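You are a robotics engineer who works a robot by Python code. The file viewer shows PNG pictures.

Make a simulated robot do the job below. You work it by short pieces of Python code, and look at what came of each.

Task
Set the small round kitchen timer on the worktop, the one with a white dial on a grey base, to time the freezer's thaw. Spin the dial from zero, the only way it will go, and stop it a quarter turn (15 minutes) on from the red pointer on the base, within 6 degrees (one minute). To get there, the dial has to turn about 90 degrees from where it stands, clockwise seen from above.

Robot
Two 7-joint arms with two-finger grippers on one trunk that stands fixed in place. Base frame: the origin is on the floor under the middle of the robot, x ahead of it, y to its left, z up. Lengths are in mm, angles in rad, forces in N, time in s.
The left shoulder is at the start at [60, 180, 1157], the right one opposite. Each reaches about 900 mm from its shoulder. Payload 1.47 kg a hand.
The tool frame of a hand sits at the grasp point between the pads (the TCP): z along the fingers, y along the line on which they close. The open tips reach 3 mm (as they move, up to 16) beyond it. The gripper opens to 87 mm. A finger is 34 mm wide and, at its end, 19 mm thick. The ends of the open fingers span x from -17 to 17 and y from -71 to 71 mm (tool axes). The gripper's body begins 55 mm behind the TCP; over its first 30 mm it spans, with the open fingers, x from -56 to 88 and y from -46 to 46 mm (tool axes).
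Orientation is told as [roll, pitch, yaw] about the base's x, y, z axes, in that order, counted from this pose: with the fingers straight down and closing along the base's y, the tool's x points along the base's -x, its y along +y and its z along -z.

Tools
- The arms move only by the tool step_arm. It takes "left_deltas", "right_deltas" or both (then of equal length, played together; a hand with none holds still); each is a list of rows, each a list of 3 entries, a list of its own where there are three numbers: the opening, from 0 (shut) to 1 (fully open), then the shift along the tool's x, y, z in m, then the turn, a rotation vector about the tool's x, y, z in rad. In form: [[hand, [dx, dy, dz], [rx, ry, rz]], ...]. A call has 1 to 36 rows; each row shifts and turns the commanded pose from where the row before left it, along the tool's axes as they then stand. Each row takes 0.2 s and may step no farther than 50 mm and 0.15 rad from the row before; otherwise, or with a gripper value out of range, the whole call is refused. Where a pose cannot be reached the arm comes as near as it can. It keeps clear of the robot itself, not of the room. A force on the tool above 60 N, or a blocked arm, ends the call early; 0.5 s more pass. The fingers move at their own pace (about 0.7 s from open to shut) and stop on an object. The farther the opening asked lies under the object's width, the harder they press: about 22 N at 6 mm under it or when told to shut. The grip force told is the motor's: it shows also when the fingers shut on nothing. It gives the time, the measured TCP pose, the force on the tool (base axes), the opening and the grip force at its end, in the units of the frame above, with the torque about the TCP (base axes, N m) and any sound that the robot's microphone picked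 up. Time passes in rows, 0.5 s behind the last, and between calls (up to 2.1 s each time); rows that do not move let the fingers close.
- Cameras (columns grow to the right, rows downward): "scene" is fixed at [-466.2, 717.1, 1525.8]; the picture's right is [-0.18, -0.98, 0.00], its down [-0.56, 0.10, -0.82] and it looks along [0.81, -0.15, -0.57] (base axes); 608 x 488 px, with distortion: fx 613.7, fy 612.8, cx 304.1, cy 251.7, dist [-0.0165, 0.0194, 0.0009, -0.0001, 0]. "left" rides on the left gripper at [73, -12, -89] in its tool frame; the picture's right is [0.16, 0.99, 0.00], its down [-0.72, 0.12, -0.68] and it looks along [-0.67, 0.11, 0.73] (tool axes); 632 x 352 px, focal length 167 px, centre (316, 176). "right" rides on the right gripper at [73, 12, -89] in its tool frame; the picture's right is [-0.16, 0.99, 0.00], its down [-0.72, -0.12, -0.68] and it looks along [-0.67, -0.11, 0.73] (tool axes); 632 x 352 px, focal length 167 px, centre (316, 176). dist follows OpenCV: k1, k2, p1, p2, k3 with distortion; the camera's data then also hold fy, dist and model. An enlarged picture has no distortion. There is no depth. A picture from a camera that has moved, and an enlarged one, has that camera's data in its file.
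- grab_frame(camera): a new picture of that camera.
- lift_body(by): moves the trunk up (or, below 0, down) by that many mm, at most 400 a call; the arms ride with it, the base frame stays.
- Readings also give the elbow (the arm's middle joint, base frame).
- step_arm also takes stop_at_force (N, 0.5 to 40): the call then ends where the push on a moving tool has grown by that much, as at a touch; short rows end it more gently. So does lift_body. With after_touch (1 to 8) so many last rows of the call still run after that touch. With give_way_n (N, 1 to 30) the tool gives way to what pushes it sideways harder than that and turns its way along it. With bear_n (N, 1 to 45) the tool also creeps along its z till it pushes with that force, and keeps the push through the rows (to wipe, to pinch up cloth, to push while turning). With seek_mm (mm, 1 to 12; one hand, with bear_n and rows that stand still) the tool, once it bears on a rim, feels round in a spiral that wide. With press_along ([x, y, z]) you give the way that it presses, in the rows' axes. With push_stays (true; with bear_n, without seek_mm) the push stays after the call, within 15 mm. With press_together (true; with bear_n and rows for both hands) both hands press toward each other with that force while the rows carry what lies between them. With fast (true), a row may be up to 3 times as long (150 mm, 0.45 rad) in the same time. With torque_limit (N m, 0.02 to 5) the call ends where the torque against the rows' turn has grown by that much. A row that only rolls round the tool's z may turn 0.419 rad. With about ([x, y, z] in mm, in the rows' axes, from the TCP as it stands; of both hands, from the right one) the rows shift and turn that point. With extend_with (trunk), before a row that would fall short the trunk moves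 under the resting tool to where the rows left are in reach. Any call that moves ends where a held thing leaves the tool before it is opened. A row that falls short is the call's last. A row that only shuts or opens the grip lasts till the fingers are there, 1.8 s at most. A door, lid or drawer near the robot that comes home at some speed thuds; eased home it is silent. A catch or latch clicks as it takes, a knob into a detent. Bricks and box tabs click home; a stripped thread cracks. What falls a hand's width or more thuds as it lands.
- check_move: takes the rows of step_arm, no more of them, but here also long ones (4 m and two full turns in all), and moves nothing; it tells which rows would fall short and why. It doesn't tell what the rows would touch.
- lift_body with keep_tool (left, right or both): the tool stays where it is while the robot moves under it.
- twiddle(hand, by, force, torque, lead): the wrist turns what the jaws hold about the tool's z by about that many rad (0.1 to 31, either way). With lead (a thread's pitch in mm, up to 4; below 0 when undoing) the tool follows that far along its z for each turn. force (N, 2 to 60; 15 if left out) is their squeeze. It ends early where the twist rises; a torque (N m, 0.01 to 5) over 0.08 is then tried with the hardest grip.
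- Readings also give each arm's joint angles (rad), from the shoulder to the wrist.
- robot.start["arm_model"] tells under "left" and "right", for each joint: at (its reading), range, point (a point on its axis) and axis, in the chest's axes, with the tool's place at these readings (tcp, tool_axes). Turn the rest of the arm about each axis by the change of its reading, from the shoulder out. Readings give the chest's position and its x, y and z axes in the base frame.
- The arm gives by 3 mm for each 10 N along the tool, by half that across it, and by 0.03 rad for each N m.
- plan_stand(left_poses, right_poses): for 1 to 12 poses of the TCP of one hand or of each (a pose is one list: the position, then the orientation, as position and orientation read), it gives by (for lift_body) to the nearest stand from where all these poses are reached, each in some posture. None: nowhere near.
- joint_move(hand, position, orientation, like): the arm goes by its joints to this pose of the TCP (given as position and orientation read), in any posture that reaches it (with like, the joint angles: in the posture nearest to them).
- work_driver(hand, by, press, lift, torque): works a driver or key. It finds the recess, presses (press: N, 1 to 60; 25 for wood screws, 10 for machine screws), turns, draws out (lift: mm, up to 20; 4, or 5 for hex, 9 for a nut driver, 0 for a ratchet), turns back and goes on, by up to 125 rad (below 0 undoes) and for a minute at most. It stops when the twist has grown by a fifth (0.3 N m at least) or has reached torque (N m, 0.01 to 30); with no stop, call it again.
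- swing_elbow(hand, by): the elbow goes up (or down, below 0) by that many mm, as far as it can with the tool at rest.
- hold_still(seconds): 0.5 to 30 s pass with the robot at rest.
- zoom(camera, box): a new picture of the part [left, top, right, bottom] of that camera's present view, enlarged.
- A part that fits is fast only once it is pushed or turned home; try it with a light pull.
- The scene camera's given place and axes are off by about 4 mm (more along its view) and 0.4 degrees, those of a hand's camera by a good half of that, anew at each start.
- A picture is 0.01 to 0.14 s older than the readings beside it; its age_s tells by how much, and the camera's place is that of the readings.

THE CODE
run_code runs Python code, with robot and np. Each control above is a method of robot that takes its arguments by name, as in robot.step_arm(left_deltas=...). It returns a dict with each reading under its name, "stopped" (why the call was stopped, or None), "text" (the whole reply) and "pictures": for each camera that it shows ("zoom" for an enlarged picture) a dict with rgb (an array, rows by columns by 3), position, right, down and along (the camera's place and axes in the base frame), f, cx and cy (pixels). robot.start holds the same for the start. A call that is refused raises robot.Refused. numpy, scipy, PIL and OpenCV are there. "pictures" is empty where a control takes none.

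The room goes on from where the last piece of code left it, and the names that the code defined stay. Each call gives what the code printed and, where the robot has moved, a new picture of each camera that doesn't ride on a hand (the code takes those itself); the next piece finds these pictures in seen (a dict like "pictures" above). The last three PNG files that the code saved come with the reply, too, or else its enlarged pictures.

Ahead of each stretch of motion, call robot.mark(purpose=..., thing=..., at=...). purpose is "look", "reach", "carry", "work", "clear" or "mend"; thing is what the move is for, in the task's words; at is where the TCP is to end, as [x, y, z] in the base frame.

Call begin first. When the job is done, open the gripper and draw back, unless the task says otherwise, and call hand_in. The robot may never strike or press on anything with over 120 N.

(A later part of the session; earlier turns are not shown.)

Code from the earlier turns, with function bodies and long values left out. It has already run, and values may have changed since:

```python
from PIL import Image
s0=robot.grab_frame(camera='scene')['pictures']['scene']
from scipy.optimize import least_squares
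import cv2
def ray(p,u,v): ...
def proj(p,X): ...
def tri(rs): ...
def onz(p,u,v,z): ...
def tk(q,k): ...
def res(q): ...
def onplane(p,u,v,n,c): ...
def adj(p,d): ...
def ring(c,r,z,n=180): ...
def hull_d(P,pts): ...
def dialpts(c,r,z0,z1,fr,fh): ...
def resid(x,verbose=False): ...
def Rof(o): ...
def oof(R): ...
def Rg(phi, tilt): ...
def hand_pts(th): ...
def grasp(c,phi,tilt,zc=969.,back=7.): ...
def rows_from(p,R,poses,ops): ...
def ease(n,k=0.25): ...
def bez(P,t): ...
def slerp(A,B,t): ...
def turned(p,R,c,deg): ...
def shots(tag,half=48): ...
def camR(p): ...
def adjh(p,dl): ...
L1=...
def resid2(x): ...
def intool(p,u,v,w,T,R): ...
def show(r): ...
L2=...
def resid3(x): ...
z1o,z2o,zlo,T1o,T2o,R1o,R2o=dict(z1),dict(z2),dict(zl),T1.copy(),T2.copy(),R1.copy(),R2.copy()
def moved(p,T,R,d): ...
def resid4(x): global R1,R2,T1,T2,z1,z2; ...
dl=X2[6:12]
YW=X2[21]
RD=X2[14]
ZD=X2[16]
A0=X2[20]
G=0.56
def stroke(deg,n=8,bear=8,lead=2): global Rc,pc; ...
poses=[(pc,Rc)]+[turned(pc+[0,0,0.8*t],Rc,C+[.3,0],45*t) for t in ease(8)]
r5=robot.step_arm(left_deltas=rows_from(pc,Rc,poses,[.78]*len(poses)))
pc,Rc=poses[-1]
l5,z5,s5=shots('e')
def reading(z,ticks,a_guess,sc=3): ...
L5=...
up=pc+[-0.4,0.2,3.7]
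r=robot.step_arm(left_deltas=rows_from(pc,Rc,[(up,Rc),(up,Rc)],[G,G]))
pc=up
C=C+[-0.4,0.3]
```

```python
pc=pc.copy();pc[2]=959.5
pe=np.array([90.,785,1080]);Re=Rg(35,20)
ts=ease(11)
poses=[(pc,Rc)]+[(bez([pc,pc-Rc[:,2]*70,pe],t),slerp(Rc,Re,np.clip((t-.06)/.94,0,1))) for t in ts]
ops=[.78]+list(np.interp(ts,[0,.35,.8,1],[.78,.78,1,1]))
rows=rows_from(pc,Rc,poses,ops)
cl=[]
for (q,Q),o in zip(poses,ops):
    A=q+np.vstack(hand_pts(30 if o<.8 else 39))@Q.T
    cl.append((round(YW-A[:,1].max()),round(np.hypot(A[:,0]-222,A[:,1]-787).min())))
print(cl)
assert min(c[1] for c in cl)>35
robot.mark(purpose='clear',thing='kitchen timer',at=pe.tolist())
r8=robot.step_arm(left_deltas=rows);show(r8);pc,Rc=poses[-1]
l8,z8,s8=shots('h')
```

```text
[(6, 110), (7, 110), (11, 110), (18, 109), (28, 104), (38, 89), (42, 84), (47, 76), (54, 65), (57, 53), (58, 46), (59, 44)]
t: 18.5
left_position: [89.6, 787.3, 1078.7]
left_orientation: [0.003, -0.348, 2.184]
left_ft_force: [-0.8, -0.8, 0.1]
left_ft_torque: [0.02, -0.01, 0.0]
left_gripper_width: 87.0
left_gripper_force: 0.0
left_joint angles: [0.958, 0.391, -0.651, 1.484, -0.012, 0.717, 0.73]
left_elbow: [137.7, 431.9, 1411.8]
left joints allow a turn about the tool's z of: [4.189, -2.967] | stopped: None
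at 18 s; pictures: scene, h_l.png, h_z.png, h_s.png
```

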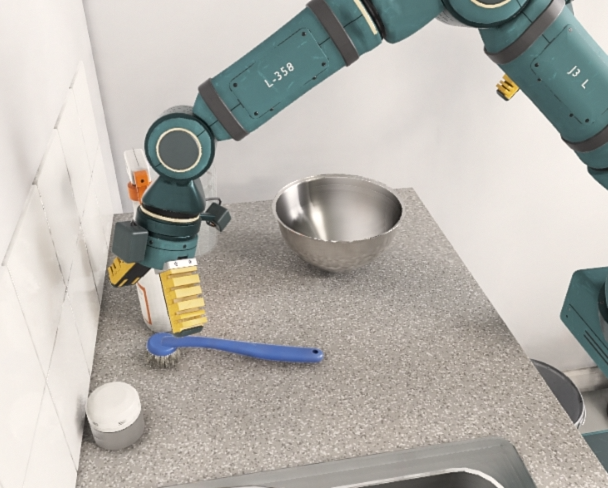

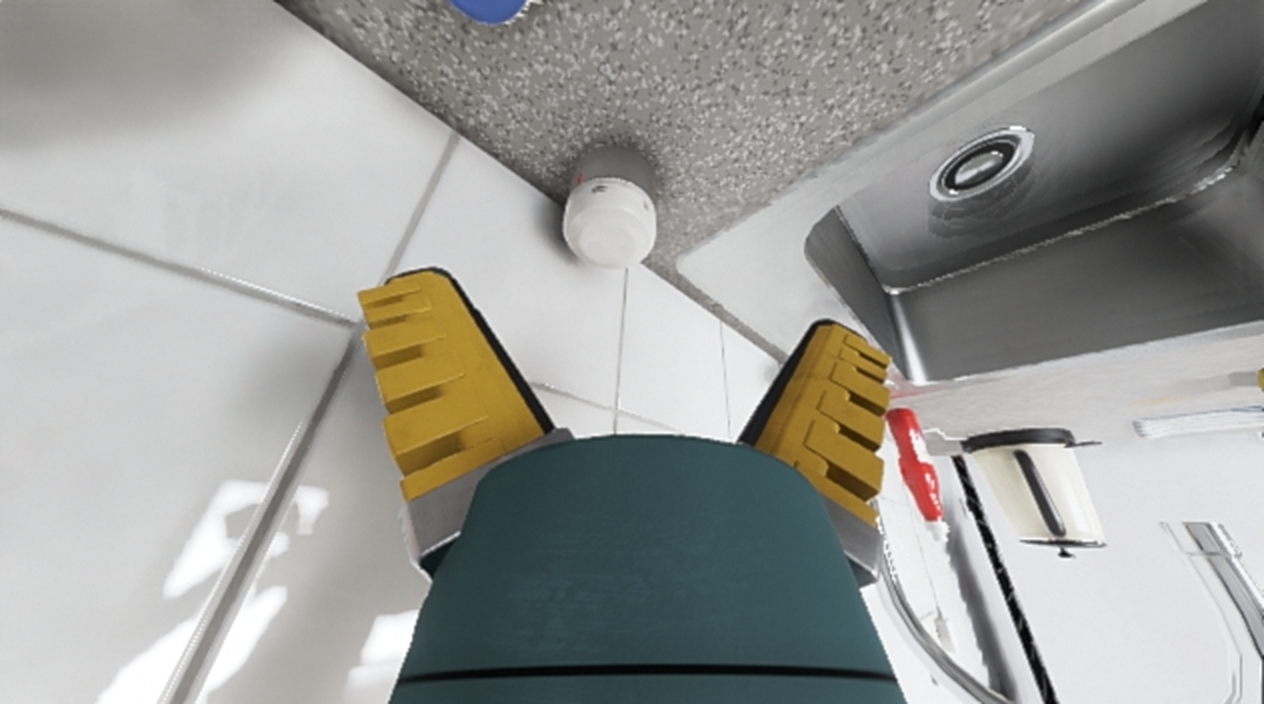

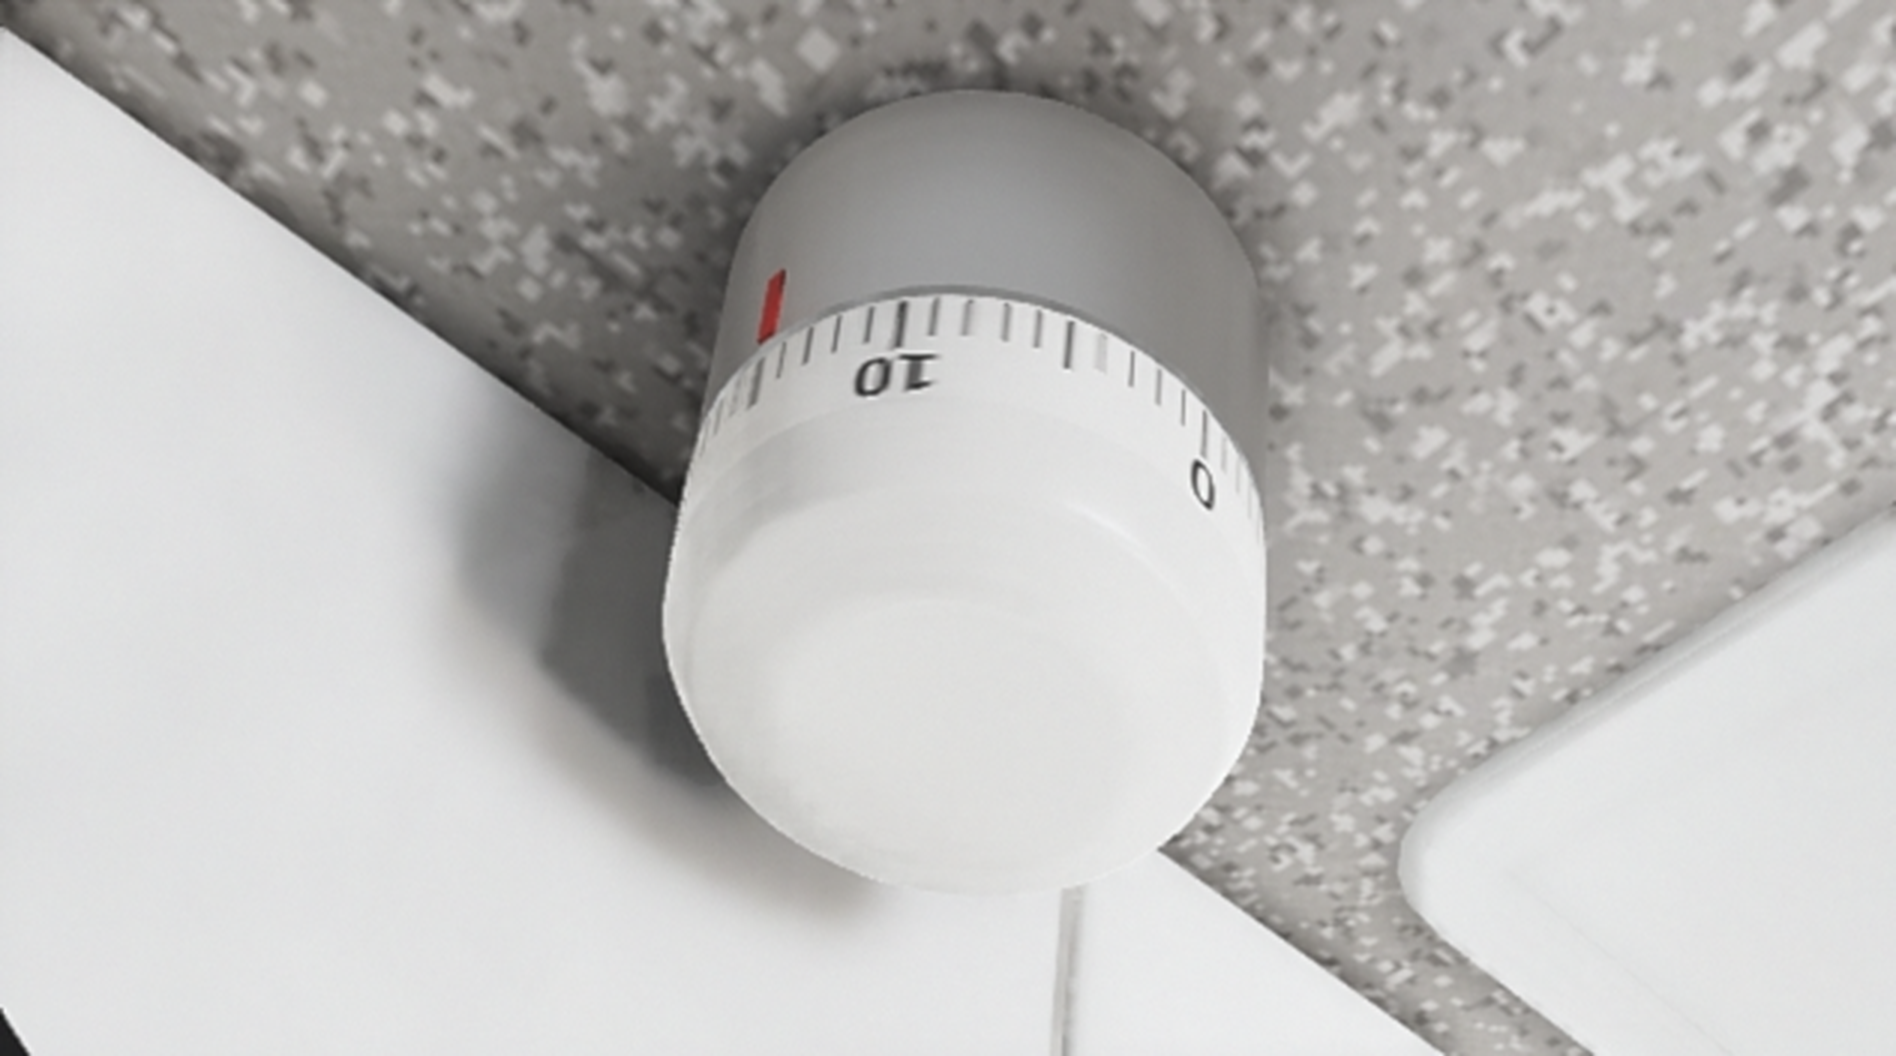

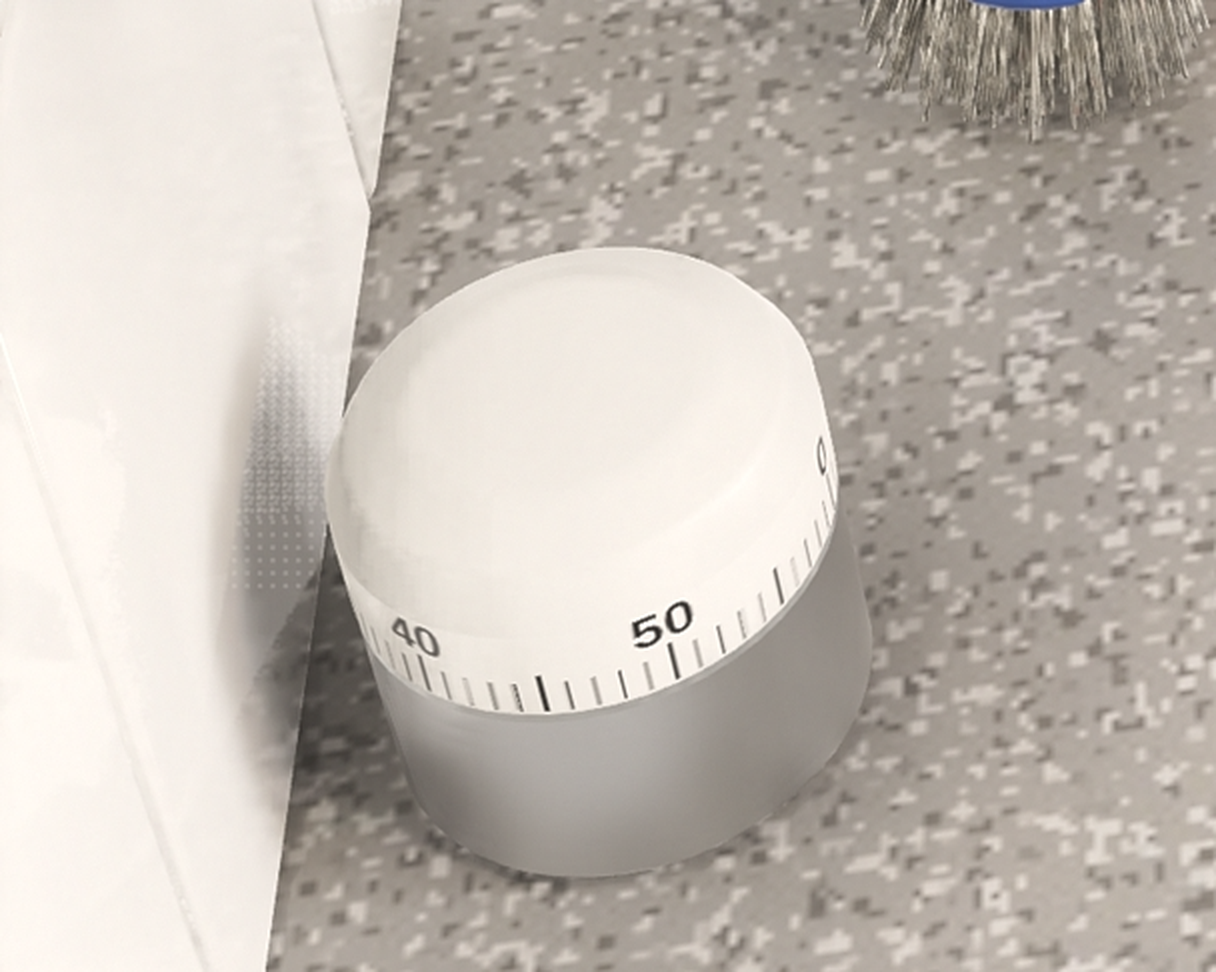

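```python
L8={10:(903,302),11:(871,308),12:(841,317),13:(812,329),14:(785,344),15:(760,362),9:(937,299),8:(969,301),7:(1006,305),6:(1039,312),5:(1071,321),3:(1132,352),2:(1159,369),1:(1184,390),0:(1205,412)}
_=reading(z8,L8,A0-1.57)
se=robot.grab_frame(camera='scene')['pictures']['scene']
Image.fromarray(np.hstack([s0['rgb'],se['rgb']])).resize((1824,732),Image.LANCZOS).save('cmp.png')
```

```text
centre [ 60.8 850.  947.5] zero at -96.7 pointer at -6.5 set deg 90.2 rms 0.25
at 18 s; pictures: cmp.png
```

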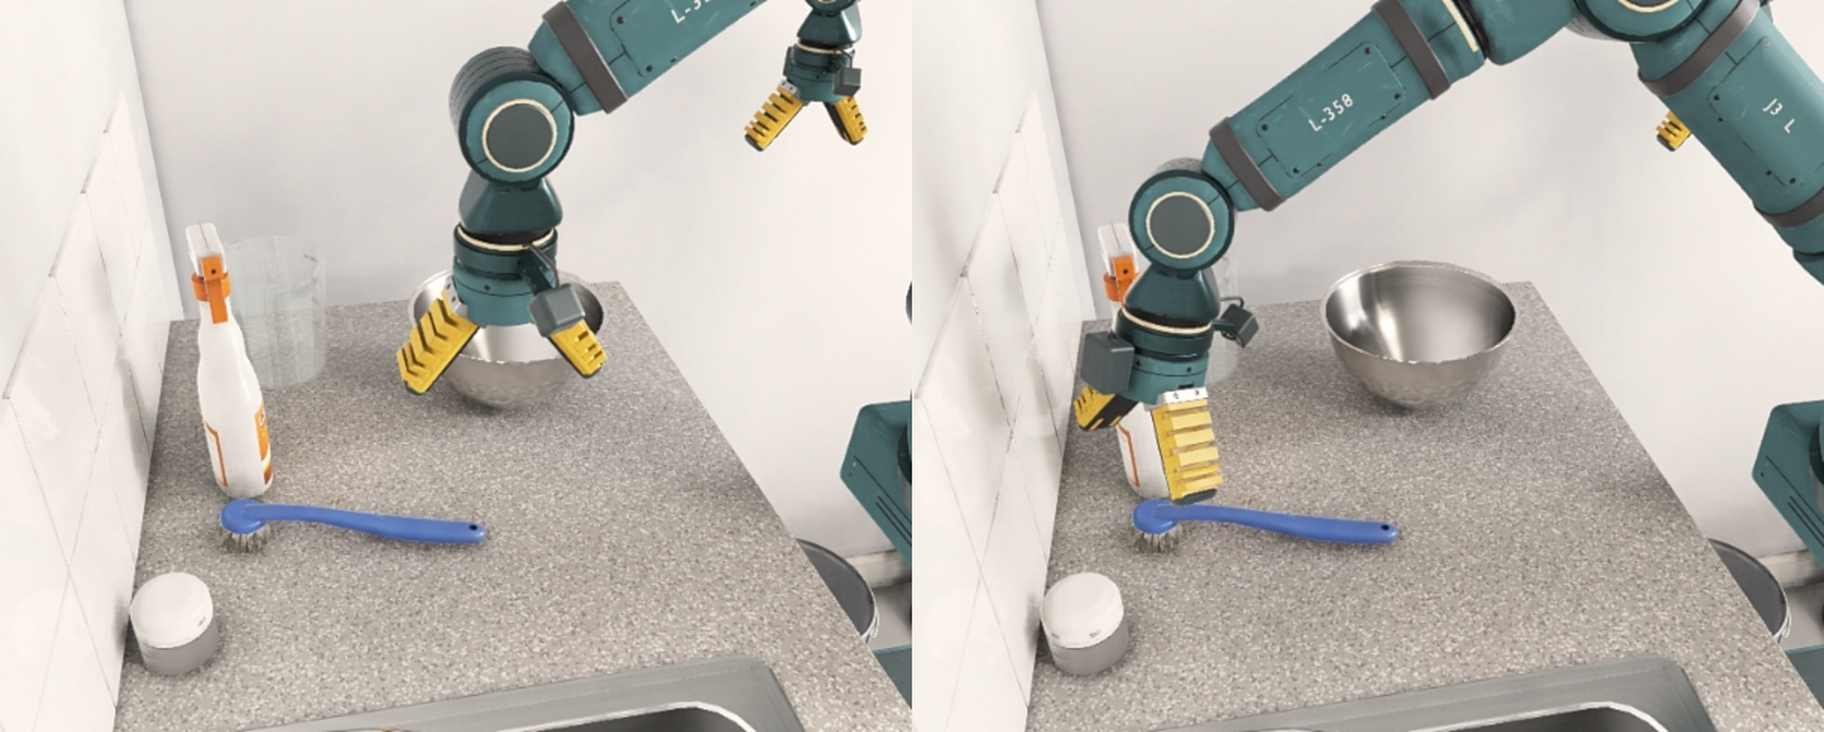

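Request:
hand_in()

```text
Handed in.
```

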